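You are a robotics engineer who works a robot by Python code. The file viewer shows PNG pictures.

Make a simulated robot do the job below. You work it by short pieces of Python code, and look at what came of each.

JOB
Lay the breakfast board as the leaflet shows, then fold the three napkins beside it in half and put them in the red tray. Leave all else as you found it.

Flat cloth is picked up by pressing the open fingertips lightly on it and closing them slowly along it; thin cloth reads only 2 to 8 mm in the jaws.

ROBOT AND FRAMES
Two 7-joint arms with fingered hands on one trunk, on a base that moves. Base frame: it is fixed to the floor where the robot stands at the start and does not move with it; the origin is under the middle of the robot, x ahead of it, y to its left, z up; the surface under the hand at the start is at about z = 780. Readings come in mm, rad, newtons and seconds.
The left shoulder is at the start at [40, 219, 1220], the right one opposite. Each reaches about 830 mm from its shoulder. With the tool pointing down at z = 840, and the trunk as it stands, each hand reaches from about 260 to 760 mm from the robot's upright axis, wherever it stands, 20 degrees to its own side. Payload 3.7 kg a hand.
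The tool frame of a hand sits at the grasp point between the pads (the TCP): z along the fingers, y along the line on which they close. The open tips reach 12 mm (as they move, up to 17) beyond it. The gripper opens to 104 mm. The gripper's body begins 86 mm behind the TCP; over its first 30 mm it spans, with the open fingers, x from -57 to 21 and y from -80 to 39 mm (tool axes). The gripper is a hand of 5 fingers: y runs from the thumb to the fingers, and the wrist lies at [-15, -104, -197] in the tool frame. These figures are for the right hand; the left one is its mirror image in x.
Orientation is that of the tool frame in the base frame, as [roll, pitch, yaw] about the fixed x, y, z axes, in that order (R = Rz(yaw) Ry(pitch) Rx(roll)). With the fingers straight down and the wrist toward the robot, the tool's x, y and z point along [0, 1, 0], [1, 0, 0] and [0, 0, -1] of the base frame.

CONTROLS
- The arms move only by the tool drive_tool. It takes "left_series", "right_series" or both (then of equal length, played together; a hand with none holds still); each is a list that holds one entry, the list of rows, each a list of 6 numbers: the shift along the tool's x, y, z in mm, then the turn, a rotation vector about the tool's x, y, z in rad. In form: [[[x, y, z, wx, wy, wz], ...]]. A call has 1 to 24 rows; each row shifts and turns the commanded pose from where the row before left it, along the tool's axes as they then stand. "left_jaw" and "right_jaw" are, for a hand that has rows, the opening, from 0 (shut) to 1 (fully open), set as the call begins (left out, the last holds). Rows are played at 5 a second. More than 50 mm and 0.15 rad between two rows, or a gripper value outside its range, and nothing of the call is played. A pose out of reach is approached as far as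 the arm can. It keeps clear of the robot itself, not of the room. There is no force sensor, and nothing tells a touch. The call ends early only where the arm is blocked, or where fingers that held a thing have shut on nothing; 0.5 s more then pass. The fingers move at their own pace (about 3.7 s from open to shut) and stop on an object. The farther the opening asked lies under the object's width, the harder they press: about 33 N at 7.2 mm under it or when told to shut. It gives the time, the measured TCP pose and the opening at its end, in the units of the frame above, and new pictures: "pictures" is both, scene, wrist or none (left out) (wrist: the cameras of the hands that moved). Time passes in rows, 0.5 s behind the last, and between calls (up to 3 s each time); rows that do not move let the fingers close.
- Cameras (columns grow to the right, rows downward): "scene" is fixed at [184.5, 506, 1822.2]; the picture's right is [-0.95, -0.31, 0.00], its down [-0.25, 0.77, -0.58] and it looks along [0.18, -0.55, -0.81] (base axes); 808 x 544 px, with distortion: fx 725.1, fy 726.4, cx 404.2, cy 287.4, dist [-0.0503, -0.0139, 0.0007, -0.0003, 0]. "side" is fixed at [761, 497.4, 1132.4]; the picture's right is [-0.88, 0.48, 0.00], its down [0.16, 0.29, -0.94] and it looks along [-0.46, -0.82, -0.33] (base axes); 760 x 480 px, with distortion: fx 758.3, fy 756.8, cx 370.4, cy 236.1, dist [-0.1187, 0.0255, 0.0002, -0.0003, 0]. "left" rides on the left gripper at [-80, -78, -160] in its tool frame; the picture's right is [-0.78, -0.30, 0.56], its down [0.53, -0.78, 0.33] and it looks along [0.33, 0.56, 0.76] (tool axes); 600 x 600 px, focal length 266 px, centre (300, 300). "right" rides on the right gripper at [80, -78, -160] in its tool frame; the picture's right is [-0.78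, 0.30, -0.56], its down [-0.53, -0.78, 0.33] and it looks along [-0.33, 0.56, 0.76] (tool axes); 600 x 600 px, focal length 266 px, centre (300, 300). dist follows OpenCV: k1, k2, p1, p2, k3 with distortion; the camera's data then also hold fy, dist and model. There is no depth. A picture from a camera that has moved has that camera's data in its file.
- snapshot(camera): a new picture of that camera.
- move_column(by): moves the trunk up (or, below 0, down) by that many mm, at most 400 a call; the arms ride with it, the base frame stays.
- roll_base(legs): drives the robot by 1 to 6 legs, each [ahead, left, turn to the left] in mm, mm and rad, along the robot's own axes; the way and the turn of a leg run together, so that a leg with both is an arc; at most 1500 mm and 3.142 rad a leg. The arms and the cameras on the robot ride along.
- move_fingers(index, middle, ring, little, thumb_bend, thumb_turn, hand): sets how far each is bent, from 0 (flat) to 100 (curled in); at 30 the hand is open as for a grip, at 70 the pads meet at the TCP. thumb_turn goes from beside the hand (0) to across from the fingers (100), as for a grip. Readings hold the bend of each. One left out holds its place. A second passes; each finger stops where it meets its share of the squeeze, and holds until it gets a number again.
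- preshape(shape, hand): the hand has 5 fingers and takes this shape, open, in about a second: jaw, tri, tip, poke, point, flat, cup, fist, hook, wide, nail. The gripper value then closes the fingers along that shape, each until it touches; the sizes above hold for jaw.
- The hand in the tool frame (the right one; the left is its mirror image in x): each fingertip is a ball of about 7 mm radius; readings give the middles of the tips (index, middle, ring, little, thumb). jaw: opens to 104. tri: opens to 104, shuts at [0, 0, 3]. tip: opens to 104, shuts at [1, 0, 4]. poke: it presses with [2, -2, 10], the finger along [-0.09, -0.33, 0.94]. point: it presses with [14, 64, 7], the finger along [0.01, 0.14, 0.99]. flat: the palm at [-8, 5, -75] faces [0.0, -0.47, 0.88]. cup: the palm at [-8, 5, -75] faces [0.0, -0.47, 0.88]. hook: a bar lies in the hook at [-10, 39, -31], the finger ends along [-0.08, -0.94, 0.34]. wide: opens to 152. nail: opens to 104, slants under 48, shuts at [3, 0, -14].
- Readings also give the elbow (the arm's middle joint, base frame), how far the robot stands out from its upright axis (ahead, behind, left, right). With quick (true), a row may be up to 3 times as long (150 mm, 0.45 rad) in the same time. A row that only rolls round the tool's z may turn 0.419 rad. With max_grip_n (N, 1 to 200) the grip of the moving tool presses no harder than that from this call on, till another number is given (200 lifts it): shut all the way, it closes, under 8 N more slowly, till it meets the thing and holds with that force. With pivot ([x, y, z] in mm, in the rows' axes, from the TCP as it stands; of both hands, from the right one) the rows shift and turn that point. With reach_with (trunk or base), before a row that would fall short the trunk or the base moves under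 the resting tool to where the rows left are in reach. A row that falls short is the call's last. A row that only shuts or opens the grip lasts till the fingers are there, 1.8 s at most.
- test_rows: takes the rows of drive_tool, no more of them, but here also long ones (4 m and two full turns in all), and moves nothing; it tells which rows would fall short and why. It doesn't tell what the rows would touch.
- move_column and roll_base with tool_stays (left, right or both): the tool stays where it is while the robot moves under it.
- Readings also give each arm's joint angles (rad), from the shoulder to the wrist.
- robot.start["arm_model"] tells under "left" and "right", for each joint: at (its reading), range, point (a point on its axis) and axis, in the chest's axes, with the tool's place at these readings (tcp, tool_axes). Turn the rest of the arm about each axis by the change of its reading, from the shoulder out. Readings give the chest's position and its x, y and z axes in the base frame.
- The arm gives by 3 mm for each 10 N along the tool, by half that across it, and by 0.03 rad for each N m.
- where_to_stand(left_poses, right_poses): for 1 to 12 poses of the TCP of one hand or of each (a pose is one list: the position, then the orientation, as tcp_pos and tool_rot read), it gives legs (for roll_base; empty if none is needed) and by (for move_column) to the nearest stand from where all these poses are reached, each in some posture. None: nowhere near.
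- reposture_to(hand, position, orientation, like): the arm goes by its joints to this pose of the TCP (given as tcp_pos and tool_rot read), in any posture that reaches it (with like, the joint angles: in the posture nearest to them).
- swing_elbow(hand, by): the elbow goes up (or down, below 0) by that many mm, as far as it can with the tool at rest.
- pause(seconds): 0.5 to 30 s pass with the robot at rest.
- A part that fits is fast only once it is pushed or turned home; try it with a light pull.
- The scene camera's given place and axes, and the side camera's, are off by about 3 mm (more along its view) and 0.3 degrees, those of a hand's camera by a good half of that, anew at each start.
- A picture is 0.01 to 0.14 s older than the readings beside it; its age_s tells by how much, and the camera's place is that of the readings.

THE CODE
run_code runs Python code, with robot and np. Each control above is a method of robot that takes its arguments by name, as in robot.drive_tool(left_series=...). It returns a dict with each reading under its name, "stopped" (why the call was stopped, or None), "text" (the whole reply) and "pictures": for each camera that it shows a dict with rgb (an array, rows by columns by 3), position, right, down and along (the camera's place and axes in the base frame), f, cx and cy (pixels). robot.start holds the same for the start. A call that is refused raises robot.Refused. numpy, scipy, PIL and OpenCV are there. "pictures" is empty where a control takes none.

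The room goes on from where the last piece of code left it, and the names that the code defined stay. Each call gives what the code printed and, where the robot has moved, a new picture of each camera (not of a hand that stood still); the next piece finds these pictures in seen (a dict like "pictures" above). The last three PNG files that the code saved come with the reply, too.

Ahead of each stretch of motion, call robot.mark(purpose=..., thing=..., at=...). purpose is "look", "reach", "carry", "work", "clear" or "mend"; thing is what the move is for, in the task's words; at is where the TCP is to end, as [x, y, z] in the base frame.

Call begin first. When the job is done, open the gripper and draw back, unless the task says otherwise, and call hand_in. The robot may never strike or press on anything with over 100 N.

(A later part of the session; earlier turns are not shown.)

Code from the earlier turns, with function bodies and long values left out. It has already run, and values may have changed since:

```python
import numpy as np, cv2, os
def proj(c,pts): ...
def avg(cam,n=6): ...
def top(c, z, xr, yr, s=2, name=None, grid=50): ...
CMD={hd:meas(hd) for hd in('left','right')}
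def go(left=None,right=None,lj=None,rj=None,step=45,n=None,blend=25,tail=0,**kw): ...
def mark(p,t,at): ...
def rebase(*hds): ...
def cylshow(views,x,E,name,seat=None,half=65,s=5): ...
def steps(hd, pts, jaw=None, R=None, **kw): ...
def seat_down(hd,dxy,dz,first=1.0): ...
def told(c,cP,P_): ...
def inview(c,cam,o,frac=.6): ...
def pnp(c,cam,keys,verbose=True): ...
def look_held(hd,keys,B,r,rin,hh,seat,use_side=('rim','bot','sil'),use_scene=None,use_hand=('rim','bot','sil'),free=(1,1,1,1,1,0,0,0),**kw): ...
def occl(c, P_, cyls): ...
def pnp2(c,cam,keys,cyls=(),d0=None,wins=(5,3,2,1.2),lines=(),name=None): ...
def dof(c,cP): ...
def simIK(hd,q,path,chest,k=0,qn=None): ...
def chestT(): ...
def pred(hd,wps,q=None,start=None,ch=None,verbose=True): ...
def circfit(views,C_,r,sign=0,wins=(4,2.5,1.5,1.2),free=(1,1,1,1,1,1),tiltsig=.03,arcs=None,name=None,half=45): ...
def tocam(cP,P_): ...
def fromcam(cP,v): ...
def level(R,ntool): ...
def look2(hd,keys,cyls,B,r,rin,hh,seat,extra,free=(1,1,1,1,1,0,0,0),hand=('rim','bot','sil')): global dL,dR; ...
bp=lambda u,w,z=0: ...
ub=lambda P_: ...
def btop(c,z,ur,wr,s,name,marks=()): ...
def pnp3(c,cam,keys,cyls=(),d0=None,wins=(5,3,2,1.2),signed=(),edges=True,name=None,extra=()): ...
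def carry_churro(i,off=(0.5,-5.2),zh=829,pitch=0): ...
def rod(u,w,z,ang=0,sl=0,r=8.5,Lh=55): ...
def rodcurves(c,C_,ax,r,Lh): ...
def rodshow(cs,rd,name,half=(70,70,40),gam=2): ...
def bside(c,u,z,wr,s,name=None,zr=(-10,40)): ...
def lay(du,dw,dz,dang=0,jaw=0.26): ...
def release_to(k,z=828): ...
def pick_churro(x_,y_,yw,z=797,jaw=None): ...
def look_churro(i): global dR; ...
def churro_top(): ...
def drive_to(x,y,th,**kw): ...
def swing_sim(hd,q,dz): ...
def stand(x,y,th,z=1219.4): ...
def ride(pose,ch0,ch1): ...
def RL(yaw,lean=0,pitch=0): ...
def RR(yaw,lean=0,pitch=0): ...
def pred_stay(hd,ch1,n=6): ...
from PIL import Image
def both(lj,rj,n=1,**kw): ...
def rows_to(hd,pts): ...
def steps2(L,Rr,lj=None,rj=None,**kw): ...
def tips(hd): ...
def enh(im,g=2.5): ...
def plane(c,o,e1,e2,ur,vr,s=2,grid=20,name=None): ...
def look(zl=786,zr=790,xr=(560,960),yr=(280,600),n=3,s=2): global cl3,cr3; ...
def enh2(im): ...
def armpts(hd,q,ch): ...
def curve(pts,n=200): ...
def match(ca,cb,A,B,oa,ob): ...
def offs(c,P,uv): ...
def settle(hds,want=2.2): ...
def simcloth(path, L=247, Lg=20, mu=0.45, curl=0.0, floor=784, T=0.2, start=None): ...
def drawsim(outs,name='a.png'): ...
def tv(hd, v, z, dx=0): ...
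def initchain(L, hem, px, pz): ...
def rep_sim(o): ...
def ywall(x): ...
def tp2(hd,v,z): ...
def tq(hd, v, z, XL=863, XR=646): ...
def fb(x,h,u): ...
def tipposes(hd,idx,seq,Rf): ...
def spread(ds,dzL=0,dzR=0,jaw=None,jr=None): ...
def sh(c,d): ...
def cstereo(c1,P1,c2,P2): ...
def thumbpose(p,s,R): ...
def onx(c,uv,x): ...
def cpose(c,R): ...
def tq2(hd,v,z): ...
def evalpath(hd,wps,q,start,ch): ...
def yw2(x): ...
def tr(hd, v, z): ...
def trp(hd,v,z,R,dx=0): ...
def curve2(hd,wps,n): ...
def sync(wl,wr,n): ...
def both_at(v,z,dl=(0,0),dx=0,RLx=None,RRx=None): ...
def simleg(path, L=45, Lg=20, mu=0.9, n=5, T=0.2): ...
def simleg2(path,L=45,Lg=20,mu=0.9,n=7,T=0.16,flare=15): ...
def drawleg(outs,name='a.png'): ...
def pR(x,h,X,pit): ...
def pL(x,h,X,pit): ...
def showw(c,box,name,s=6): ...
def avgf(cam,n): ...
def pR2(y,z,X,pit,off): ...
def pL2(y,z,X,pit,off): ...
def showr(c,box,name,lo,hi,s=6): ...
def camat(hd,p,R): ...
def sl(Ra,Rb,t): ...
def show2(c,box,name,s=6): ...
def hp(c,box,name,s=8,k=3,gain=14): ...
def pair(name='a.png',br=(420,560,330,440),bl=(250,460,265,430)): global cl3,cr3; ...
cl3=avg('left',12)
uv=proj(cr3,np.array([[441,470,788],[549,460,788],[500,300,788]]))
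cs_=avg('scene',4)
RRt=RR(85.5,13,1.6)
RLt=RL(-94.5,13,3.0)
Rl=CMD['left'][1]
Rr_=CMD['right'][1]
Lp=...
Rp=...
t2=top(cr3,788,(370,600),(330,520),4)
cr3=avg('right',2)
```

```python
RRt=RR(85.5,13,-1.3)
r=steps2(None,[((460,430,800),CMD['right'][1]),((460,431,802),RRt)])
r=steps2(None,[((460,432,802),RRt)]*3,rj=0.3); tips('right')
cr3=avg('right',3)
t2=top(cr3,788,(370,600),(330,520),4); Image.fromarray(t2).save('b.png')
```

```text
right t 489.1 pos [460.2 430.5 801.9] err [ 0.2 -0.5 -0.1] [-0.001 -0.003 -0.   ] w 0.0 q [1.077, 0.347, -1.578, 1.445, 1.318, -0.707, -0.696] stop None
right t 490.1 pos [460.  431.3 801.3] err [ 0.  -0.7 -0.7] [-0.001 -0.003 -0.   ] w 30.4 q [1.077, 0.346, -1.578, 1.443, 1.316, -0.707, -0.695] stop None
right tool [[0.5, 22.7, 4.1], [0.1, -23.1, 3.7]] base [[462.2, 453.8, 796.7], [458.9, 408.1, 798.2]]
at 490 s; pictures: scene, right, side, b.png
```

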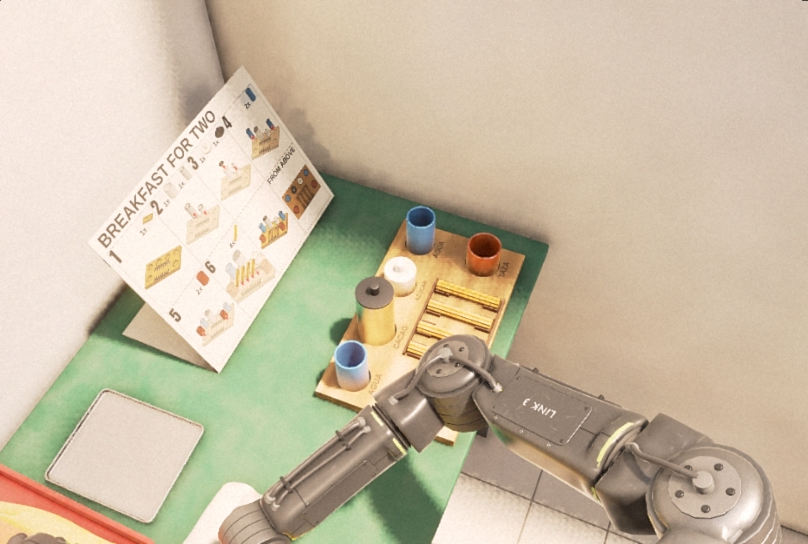

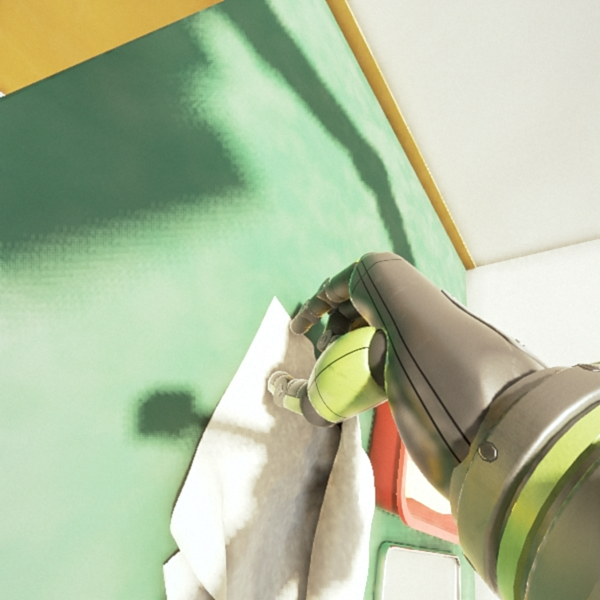

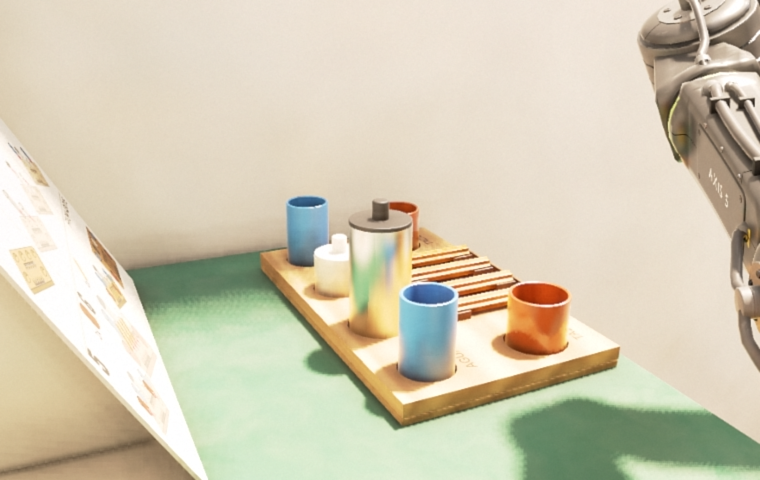

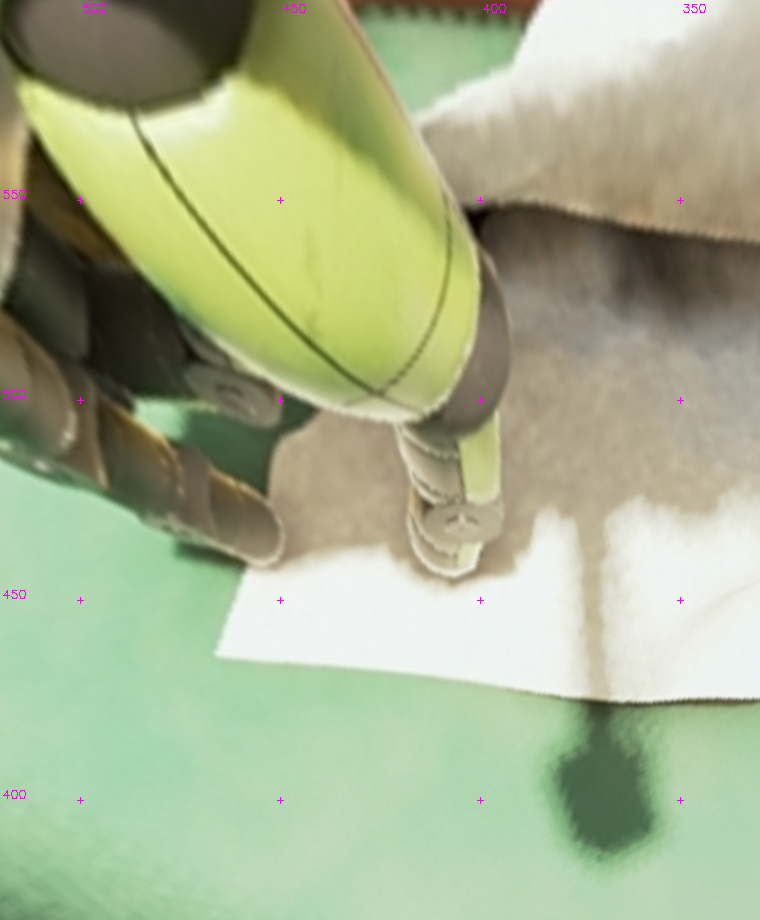

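```python
r=steps2(None,[(458,427,801),(456,422,800),(455,420,798),(455,420,796.6)],rj=0.43); tips('right')
r=steps2(None,[tuple(CMD['right'][0])]*6,rj=0.0,max_grip_n=5); tips('right')
cr3=avg('right',2); Image.fromarray(cr3['rgb'][270:470,200:400]).resize((800,800),Image.BICUBIC).save('a.png')
```

```text
right t 491.2 pos [454.9 420.3 798.3] err [-0.1  0.3  1.7] [ 0.003 -0.005  0.002] w 45.0 q [1.065, 0.382, -1.576, 1.47, 1.319, -0.698, -0.714] stop None
right tool [[0.0, 30.5, 3.4], [-0.9, -29.6, 2.8]] base [[458.0, 450.6, 794.4], [454.1, 390.6, 796.3]]
right t 494.9 pos [455.4 421.2 798.2] err [0.4 1.2 1.6] [ 0.003 -0.005  0.001] w 0.0 q [1.065, 0.38, -1.574, 1.468, 1.318, -0.698, -0.712] stop None
right tool [[2.0, 6.3, 3.4], [-0.3, -4.0, 2.4]] base [[454.7, 427.5, 794.3], [455.9, 417.1, 796.0]]
at 495 s; pictures: scene, right, side, a.png
```

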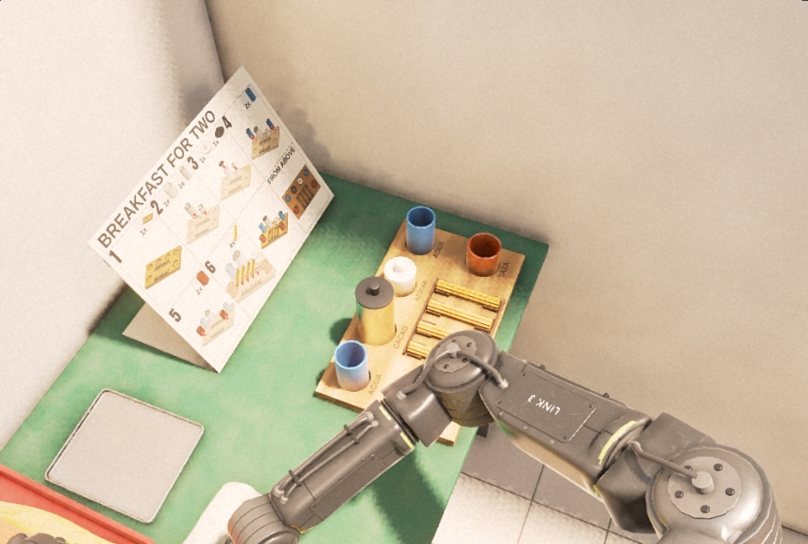

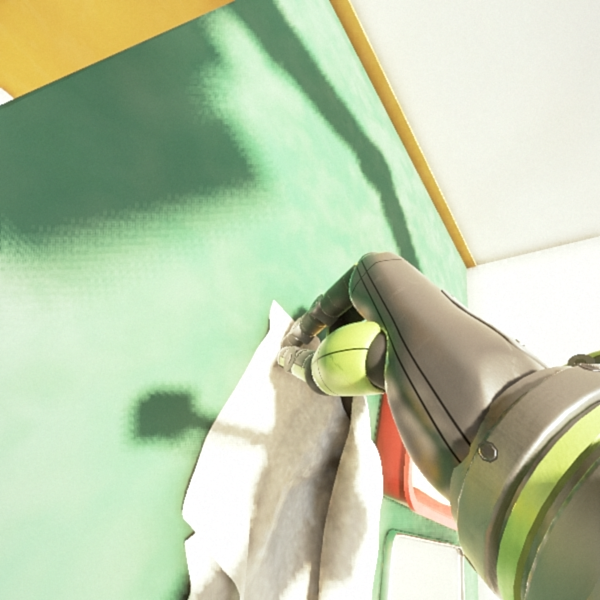

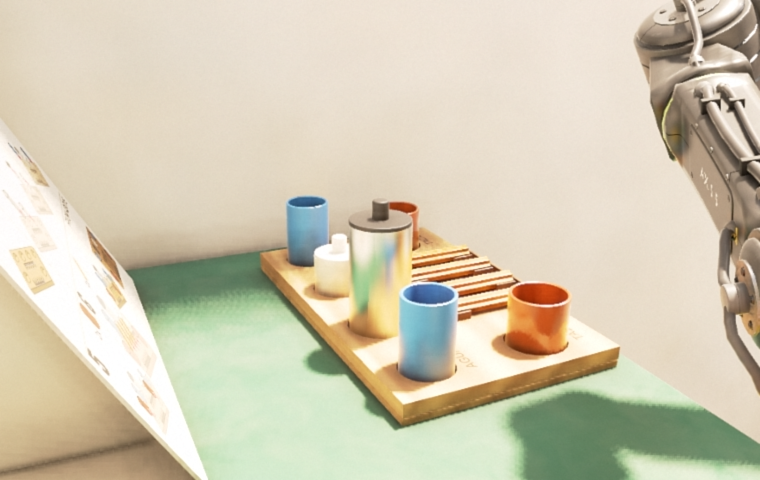

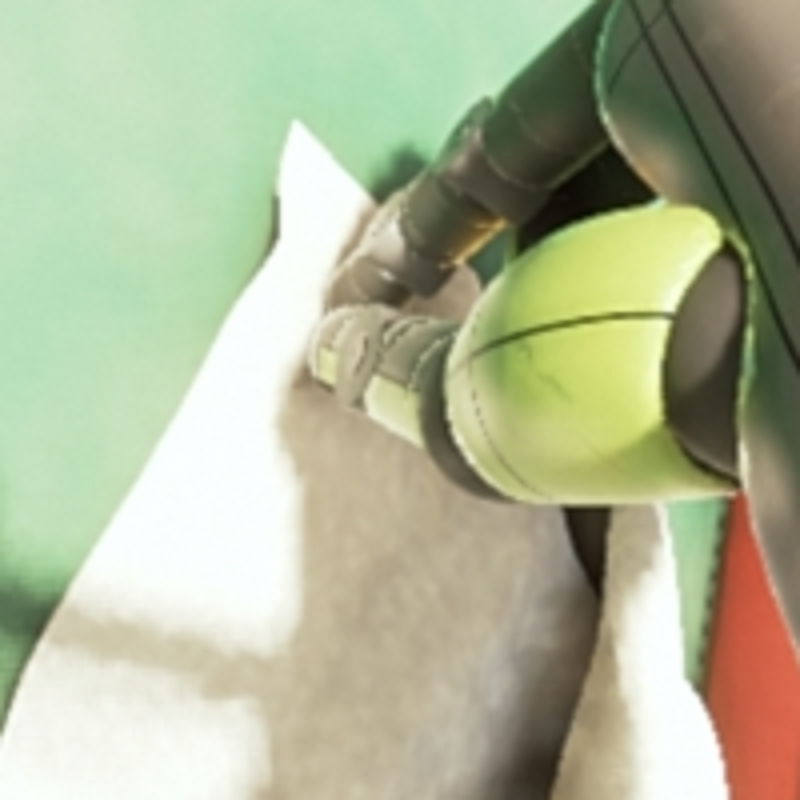

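```python
r=steps2(None,[(455,420,801),(454,420,809),(452,420,817)]); tips('right')
cr3=avg('right',2); Image.fromarray(cr3['rgb'][270:470,200:400]).resize((800,800),Image.BICUBIC).save('a.png')
t2=top(cr3,788,(370,600),(330,520),4); Image.fromarray(t2).save('b.png')
```

```text
right t 496.0 pos [451.9 419.1 817. ] err [-0.1 -0.9  0. ] [-0.001 -0.003 -0.   ] w 0.0 q [1.093, 0.401, -1.566, 1.527, 1.304, -0.733, -0.663] stop None
right tool [[1.5, 5.2, 3.9], [-0.5, -5.5, 3.2]] base [[451.7, 424.2, 812.7], [452.7, 413.5, 814.1]]
at 496 s; pictures: scene, right, side, a.png, b.png
```

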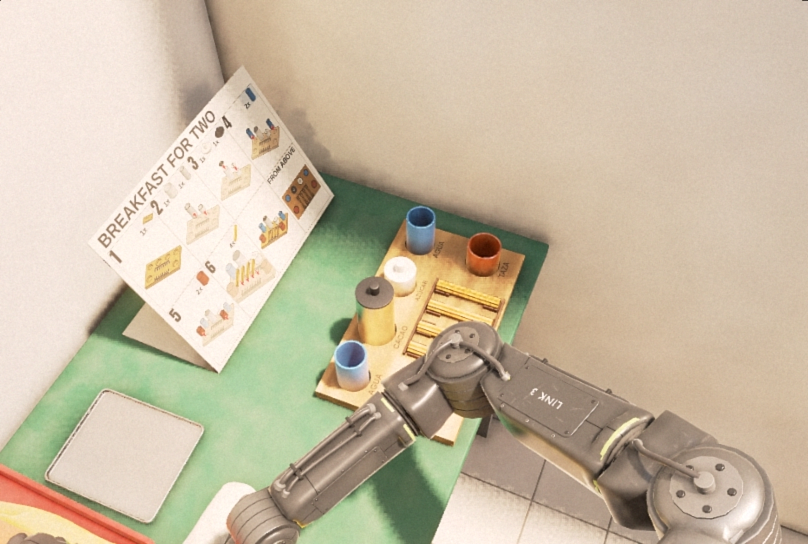

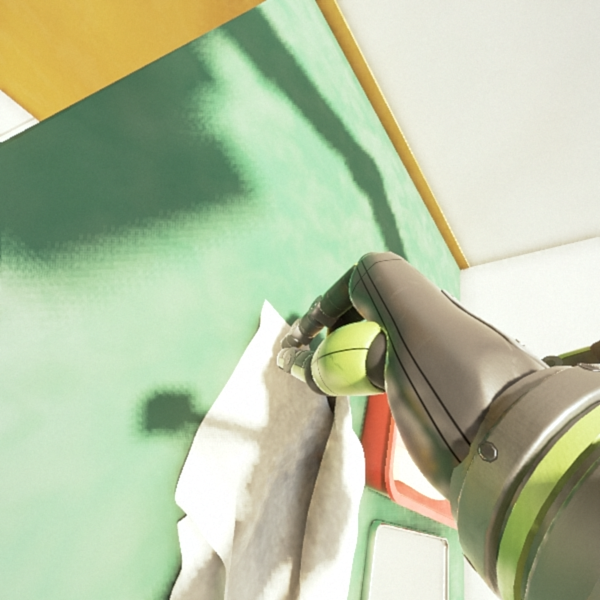

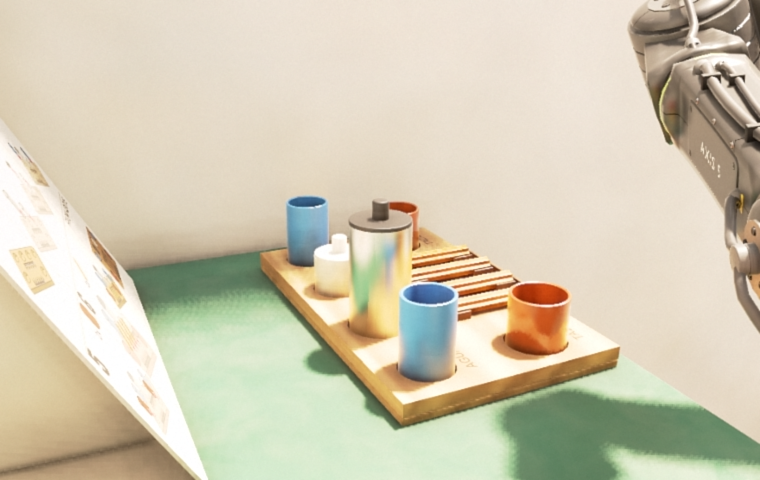

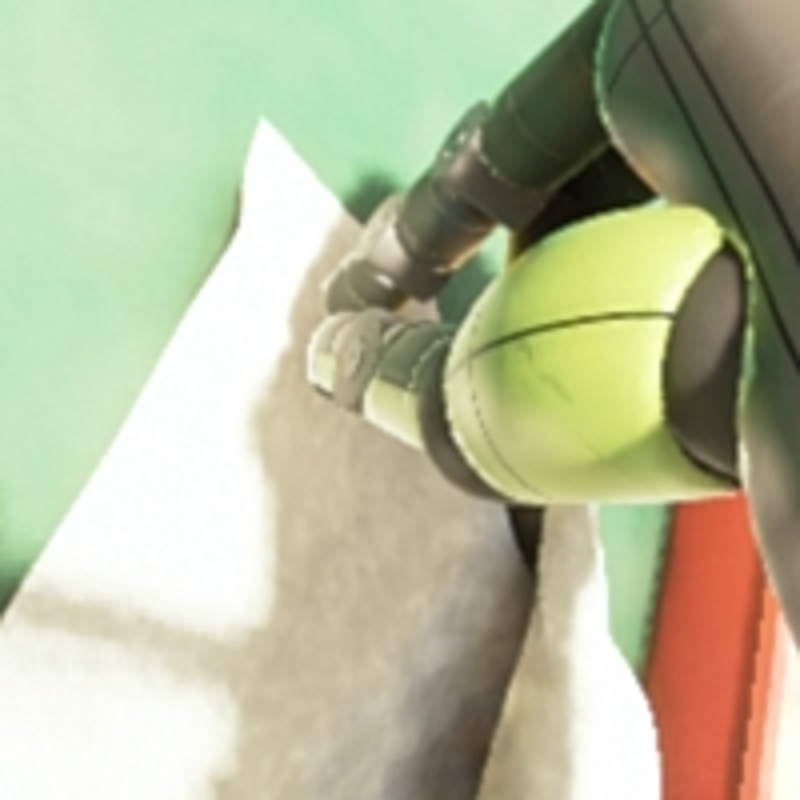

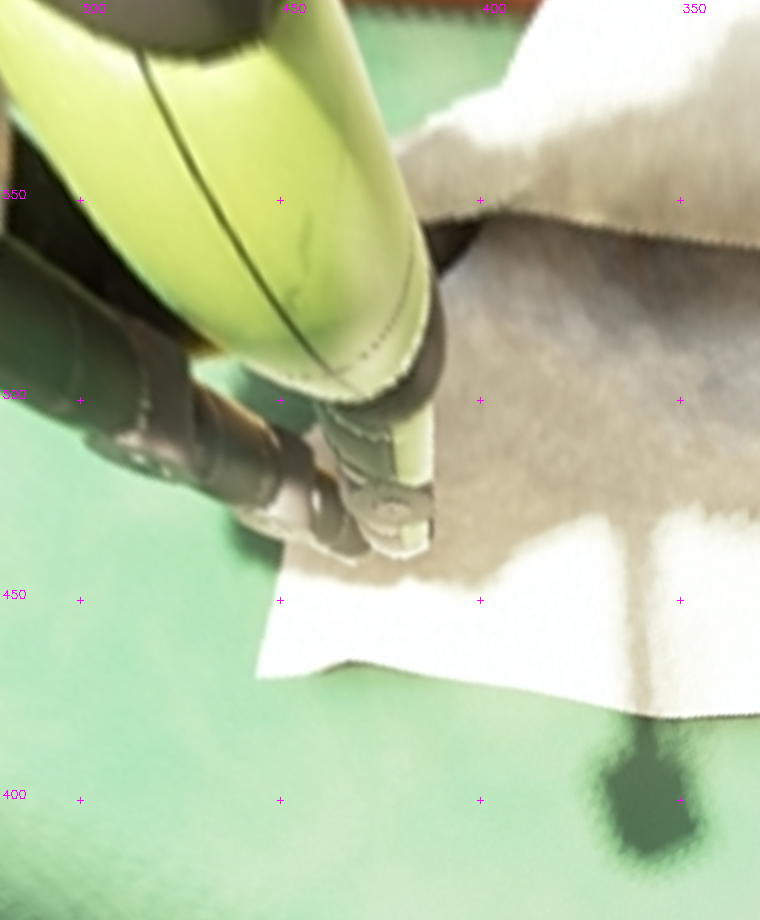

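```python
ims=[(k,v) for k,v in globals().items() if isinstance(v,dict) and 'rgb' in v and 'position' in v and k in('cl','cr','cl2','cr2','cl_','cr_','c1','cR_','crT','clT','cl9','cr9')]
row=[np.array(Image.fromarray(v['rgb']).resize((400,400))) for k,v in ims]
print([k for k,v in ims])
while len(row)%4: row.append(np.zeros((400,400,3),np.uint8))
Image.fromarray(np.vstack([np.hstack(row[i:i+4]) for i in range(0,len(row),4)])).save('a.png')
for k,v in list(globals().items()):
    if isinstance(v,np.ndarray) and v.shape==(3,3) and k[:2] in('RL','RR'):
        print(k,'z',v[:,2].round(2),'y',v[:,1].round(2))
```

```text
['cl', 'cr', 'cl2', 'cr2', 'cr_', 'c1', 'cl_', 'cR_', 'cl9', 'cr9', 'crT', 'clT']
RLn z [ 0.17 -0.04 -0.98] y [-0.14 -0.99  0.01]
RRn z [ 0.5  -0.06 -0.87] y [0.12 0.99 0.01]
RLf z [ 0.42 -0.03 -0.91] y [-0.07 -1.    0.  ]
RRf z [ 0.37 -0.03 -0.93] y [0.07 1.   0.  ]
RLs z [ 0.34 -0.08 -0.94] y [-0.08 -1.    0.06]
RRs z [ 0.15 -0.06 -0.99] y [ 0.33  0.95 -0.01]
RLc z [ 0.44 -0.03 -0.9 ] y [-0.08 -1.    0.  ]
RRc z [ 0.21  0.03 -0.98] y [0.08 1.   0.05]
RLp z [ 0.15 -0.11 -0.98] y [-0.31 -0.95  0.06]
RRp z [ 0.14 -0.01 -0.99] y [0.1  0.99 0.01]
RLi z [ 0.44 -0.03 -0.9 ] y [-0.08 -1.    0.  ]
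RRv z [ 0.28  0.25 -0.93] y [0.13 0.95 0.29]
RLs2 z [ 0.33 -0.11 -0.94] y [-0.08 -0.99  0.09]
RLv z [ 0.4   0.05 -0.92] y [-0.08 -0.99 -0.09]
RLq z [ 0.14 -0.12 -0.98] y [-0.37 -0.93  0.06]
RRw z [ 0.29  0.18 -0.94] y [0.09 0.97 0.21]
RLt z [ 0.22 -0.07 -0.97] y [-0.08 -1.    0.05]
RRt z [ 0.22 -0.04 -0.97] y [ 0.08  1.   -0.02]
at 496 s; pictures: a.png
```

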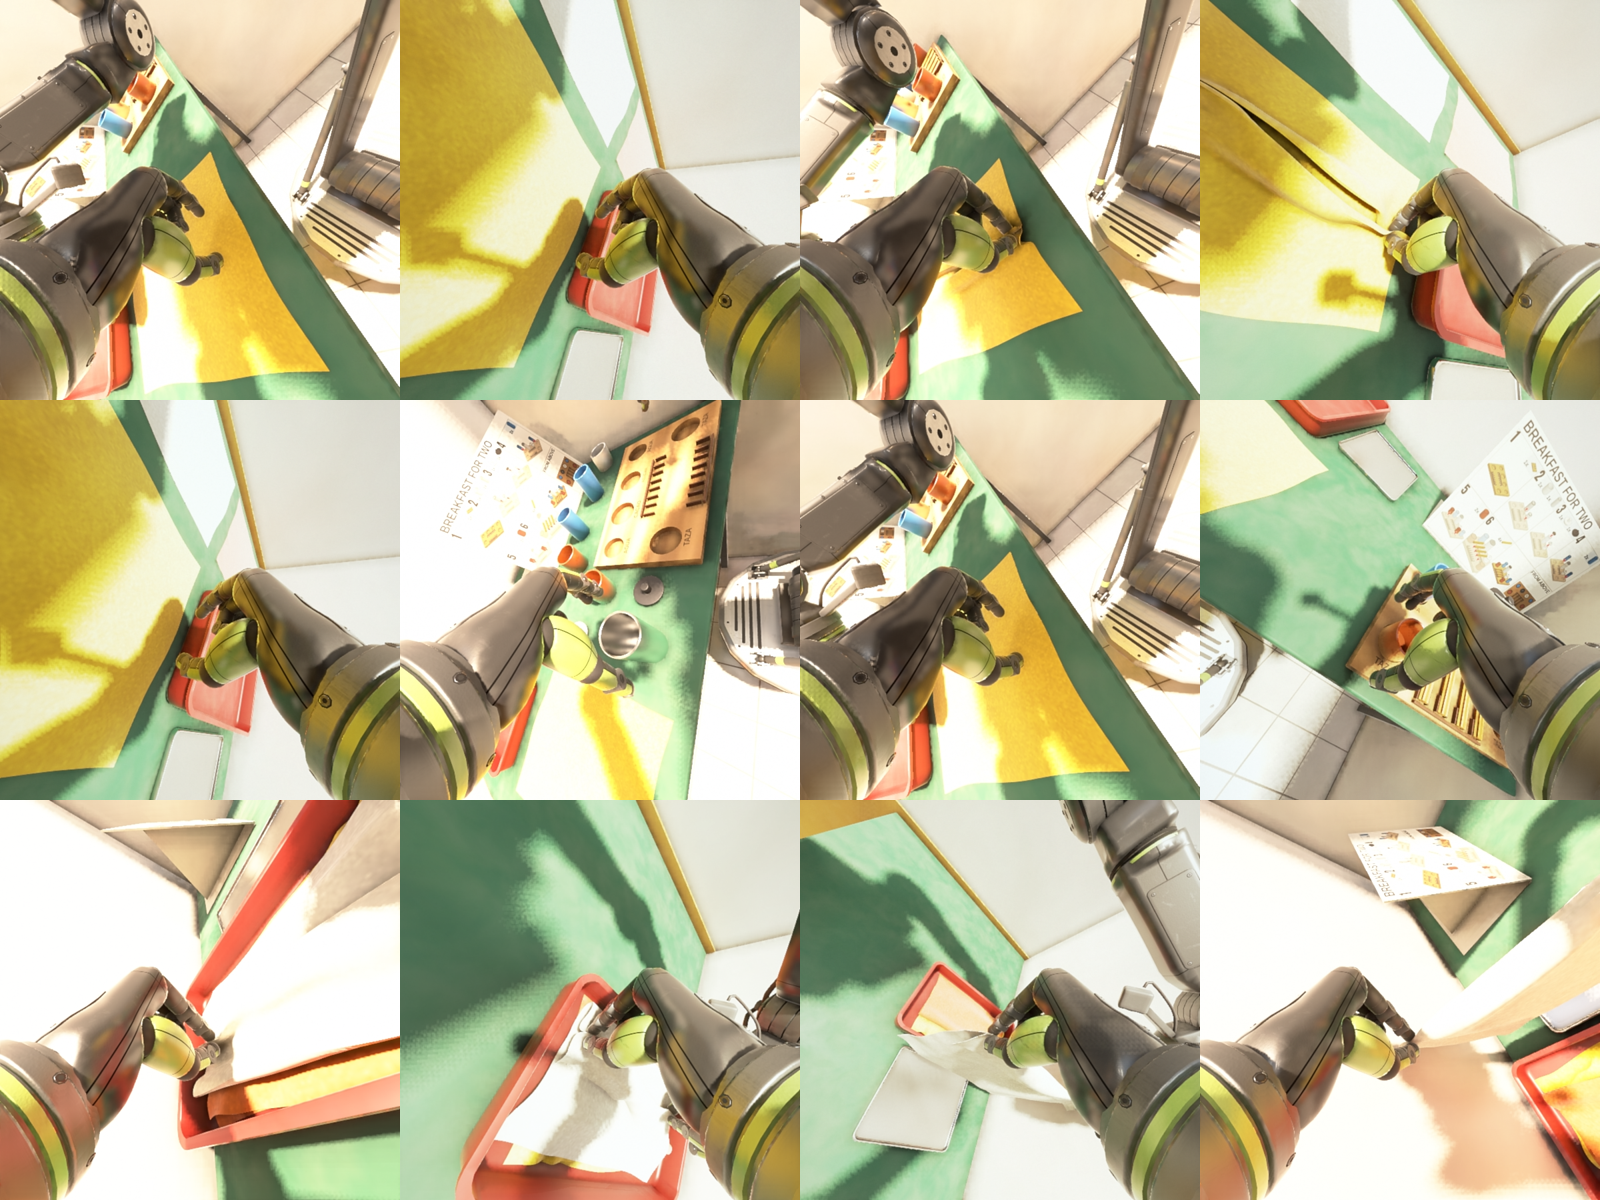

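```python
RRt=RR(85.5,13,0.0)
r=steps2(None,[((452,417,816),RRt),((452,414,814),RRt),((452,411,812),RRt),((452,408,809),RRt),((452,406,807),RRt),((452,405,805),RRt),((452,405,803.5),RRt),((452,405,802.5),RRt),((452,405,802),RRt),((452,405,802),RRt)],rj=0.62); tips('right')
r=steps2(None,[(452,405,798),(452,405,795.8)]); tips('right')
```

```text
right t 498.1 pos [452.3 403.9 801.9] err [ 0.3 -1.1 -0.1] [-0.004 -0.003  0.   ] w 67.7 q [1.056, 0.436, -1.557, 1.503, 1.351, -0.696, -0.754] stop None
right tool [[0.2, 40.8, 3.7], [-0.1, -41.1, 3.2]] base [[456.1, 444.5, 798.1], [449.9, 362.9, 799.0]]
right t 498.8 pos [452.6 404.5 797.3] err [ 0.6 -0.5  1.5] [ 0.    -0.005  0.   ] w 67.0 q [1.045, 0.431, -1.555, 1.489, 1.356, -0.686, -0.771] stop None
right tool [[0.2, 40.8, 3.7], [-0.1, -41.1, 3.2]] base [[456.5, 445.1, 793.7], [450.2, 363.5, 794.2]]
at 499 s; pictures: scene, right, side
```

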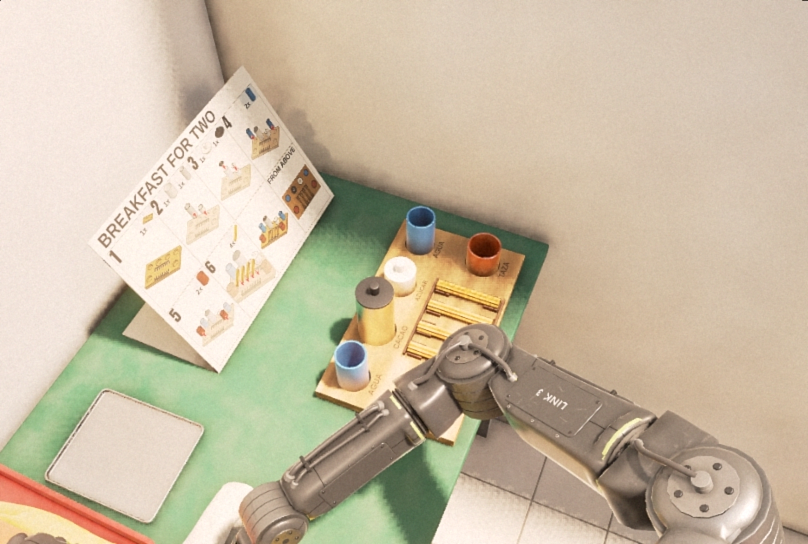

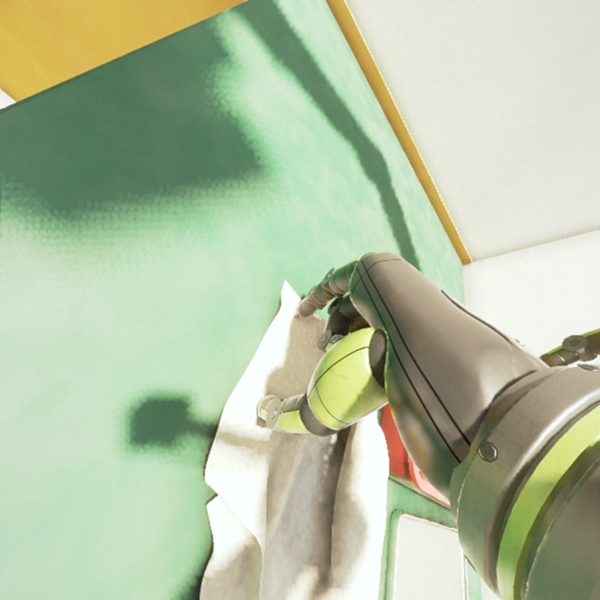

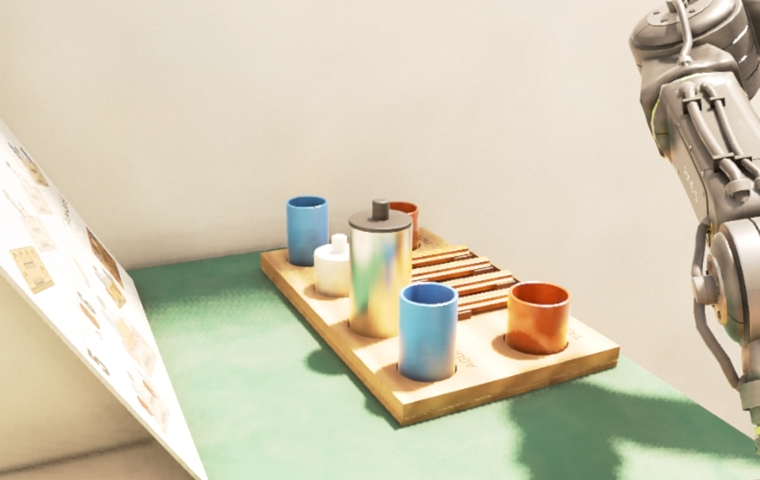

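```python
r=steps2(None,[((452,405,795.2),RR(85.5,13,0.4))]); tips('right')
r=steps2(None,[tuple(CMD['right'][0])]*6,rj=0.0,max_grip_n=6); tips('right')
cr3=avg('right',2); Image.fromarray(cr3['rgb'][270:470,200:400]).resize((800,800),Image.BICUBIC).save('a.png')
t2=top(cr3,788,(370,600),(300,490),4); Image.fromarray(t2).save('b.png')
```

```text
right t 499.4 pos [453.  404.9 797. ] err [ 1.  -0.1  1.8] [ 0.    -0.005 -0.   ] w 65.9 q [1.042, 0.433, -1.553, 1.487, 1.361, -0.681, -0.78] stop None
right tool [[-0.4, 38.8, 3.9], [-0.1, -41.1, 3.2]] base [[457.3, 443.5, 793.6], [450.6, 363.9, 793.6]]
right t 502.1 pos [452.  403.5 796.8] err [ 0.  -1.5  1.6] [-0.008 -0.005 -0.   ] w 22.1 q [1.045, 0.433, -1.555, 1.489, 1.354, -0.684, -0.771] stop None
right tool [[0.4, 11.5, 2.6], [-0.2, -16.9, 2.0]] base [[453.1, 414.9, 794.2], [451.3, 386.6, 794.9]]
at 502 s; pictures: scene, right, side, a.png, b.png
```

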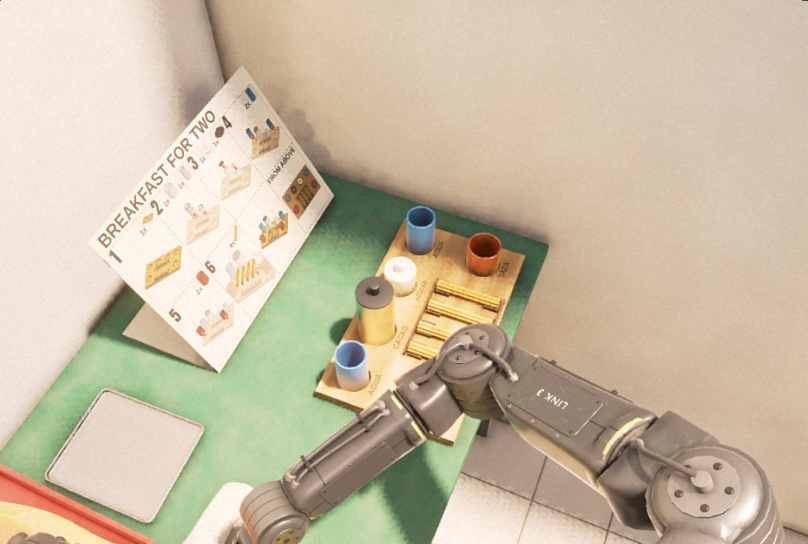

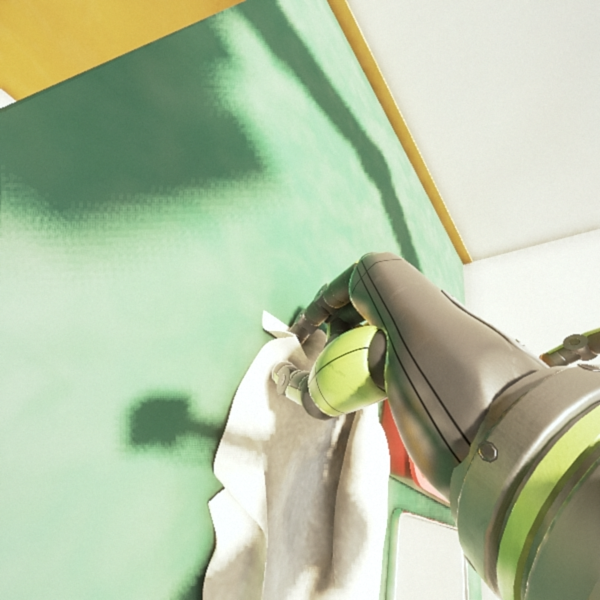

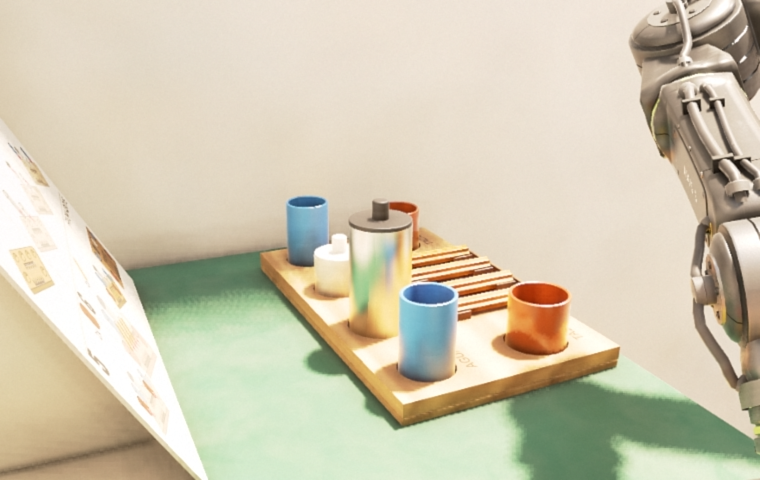

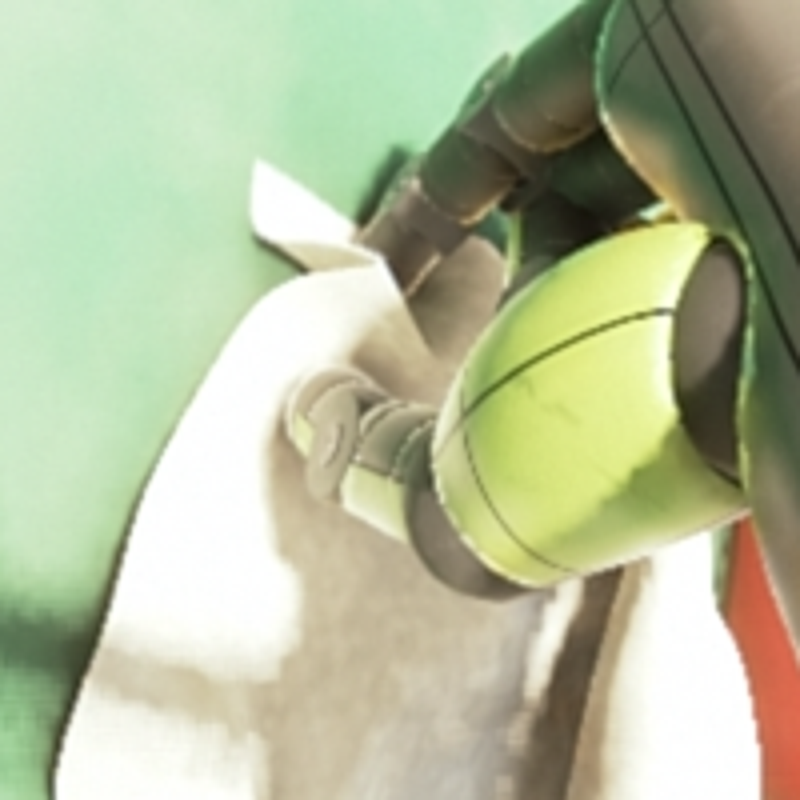

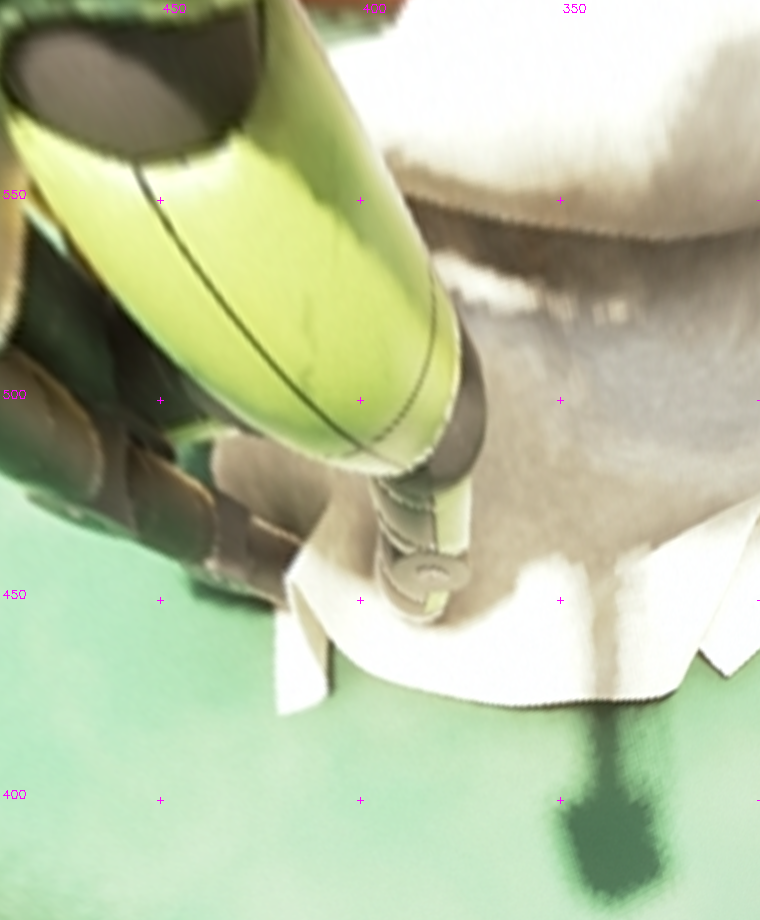

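```python
r=steps2(None,[(452,405,797.5),(452,405,799),(452,405,799.5),(452,405,799.5)],rj=0.0); tips('right')
mark('mend','white napkin',(345,425,830))
Rr_=CMD['right'][1]
r=go(right=[((448,406,822),Rr_),((345,425,830),Rr_)],left=[((625,440,905),RLt)],n=9); tips('right')
cl3=avg('left',4); cr3=avg('right',3)
t1=top(cl3,783,(280,640),(170,540),2); t2=top(cr3,788,(280,640),(170,540),2)
Image.fromarray(np.hstack([t1,t2])).save('b.png')
```

```text
right t 503.6 pos [452.6 404.9 798.9] err [ 0.6 -0.1 -0.6] [ 0.001 -0.002 -0.   ] w 5.5 q [1.045, 0.435, -1.55, 1.492, 1.367, -0.686, -0.778] stop None
right tool [[1.5, 10.4, 4.1], [0.3, -11.5, 2.8]] base [[452.9, 415.3, 794.7], [452.0, 393.4, 796.0]]
left t 506.0 pos [625.3 440.  904.4] err [ 0.3  0.  -0.6] [ 0.    -0.001 -0.004] w 31.6 q [1.237, 0.407, -1.323, 0.97, 1.789, -0.948, -1.213] stop None
right t 506.0 pos [345.5 424.4 829.3] err [ 0.5 -0.6 -0.7] [ 0.001 -0.002 -0.002] w 0.0 q [0.986, 0.567, -1.578, 1.962, 0.937, -0.782, -0.284] stop None
right tool [[1.2, 6.5, 4.7], [0.9, -9.3, 3.7]] base [[345.9, 430.9, 824.5], [344.7, 415.2, 825.4]]
at 506 s; pictures: scene, right, left, side, b.png
```

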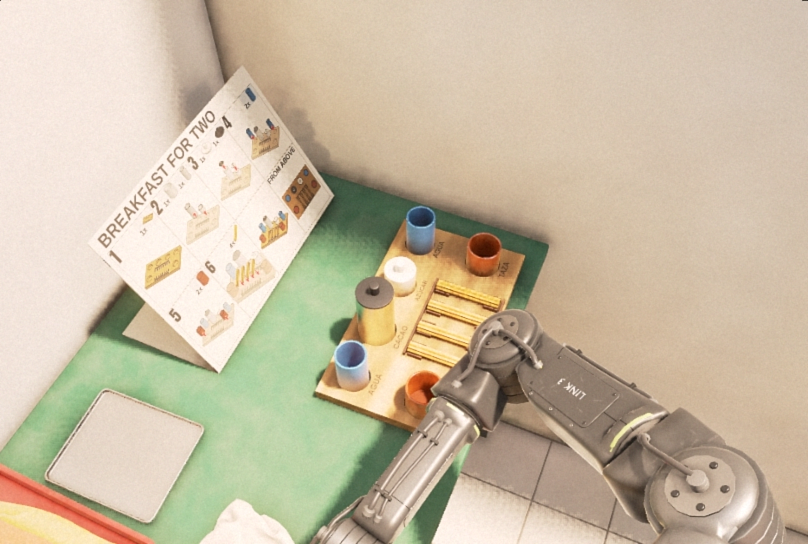

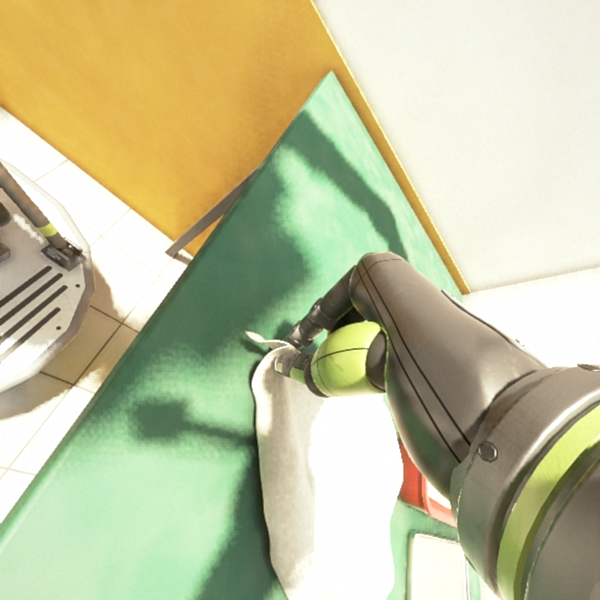

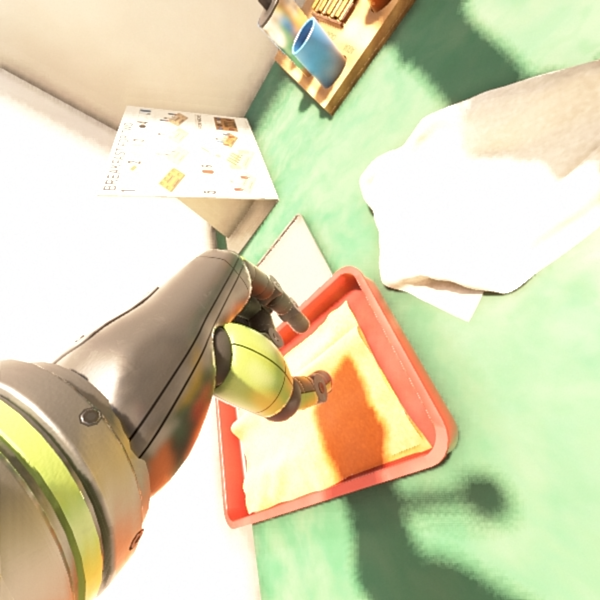

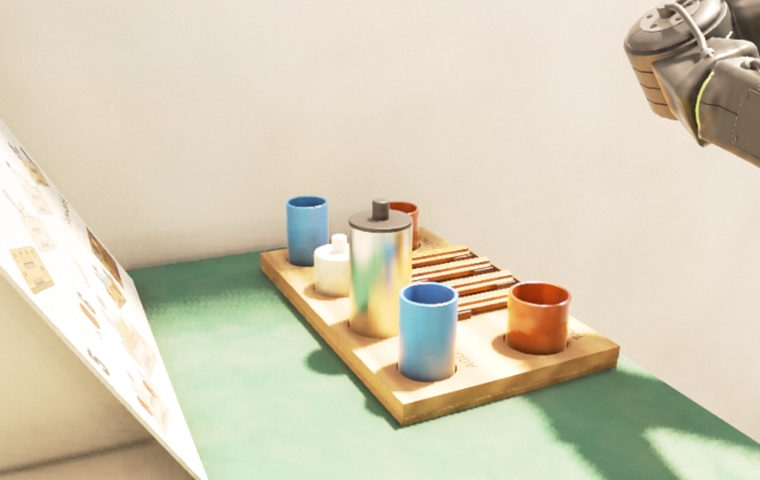

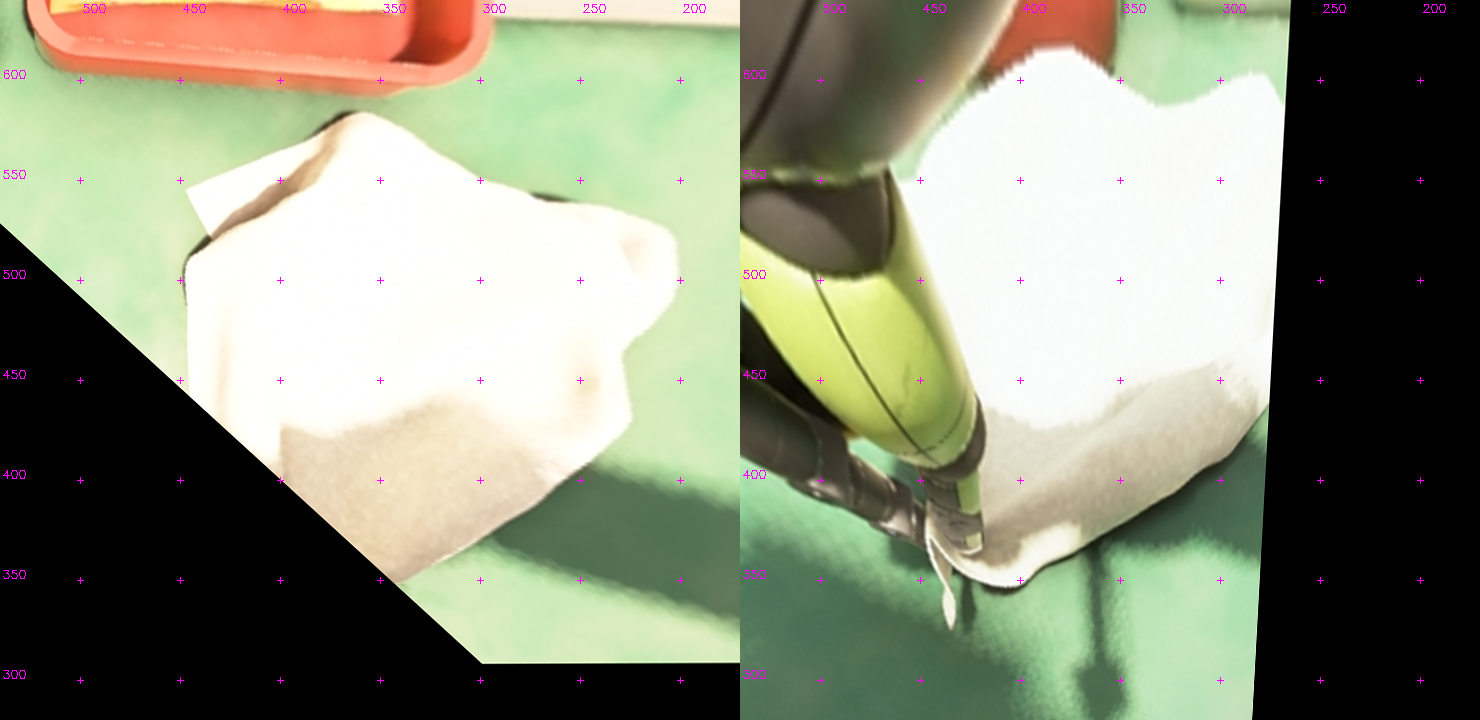

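```python
RLq=RL(-122,10,2)
pred('left',[((540,425,850),RLq),((525,425,792),RLq)]); pred('right',[((312,428,818),CMD['right'][1])])
mark('mend','white napkin',(545,425,850))
r=go(right=[((312,428,818),CMD['right'][1])],left=[((560,428,870),sl(RLt,RLq,.8)),((545,425,850),RLq)],n=8,lj=0.33)
cl3=avg('left',6); cr3=avg('right',3)
t1=top(cl3,783,(400,620),(300,500),4); Image.fromarray(t1).save('b.png')
show2(cl3,(250,200,560,520),'a.png',4)
```

```text
[540. 425. 850.] q [ 1.14  0.35 -1.33  0.96  1.88 -1.18 -1.62] elb [ 362.  715. 1097.] ey 715.0 730.0 ez 1097.0 margin j2 0.75 res 0.0
[525. 425. 792.] q [ 1.05  0.32 -1.34  0.9   1.87 -1.11 -1.7 ] elb [ 350.  707. 1070.] ey 707.0 715.0 ez 1070.0 margin j2 0.72 res 0.0
[312. 428. 818.] q [ 0.91  0.59 -1.59  2.03  0.81 -0.8  -0.21] elb [ 186.   48. 1052.] ey 48.0 51.0 ez 1052.0 margin j4 0.48 res 0.0
left t 507.9 pos [545.2 425.1 849.3] err [ 0.2  0.1 -0.7] [-0.004 -0.003  0.002] w 33.5 q [1.148, 0.344, -1.333, 0.941, 1.89, -1.178, -1.637] stop None
right t 507.9 pos [312.2 427.5 817.2] err [ 0.2 -0.5 -0.8] [ 0.001 -0.002 -0.002] w 0.0 q [0.908, 0.59, -1.587, 2.04, 0.799, -0.803, -0.206] stop None
at 508 s; pictures: scene, right, left, side, b.png, a.png
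```

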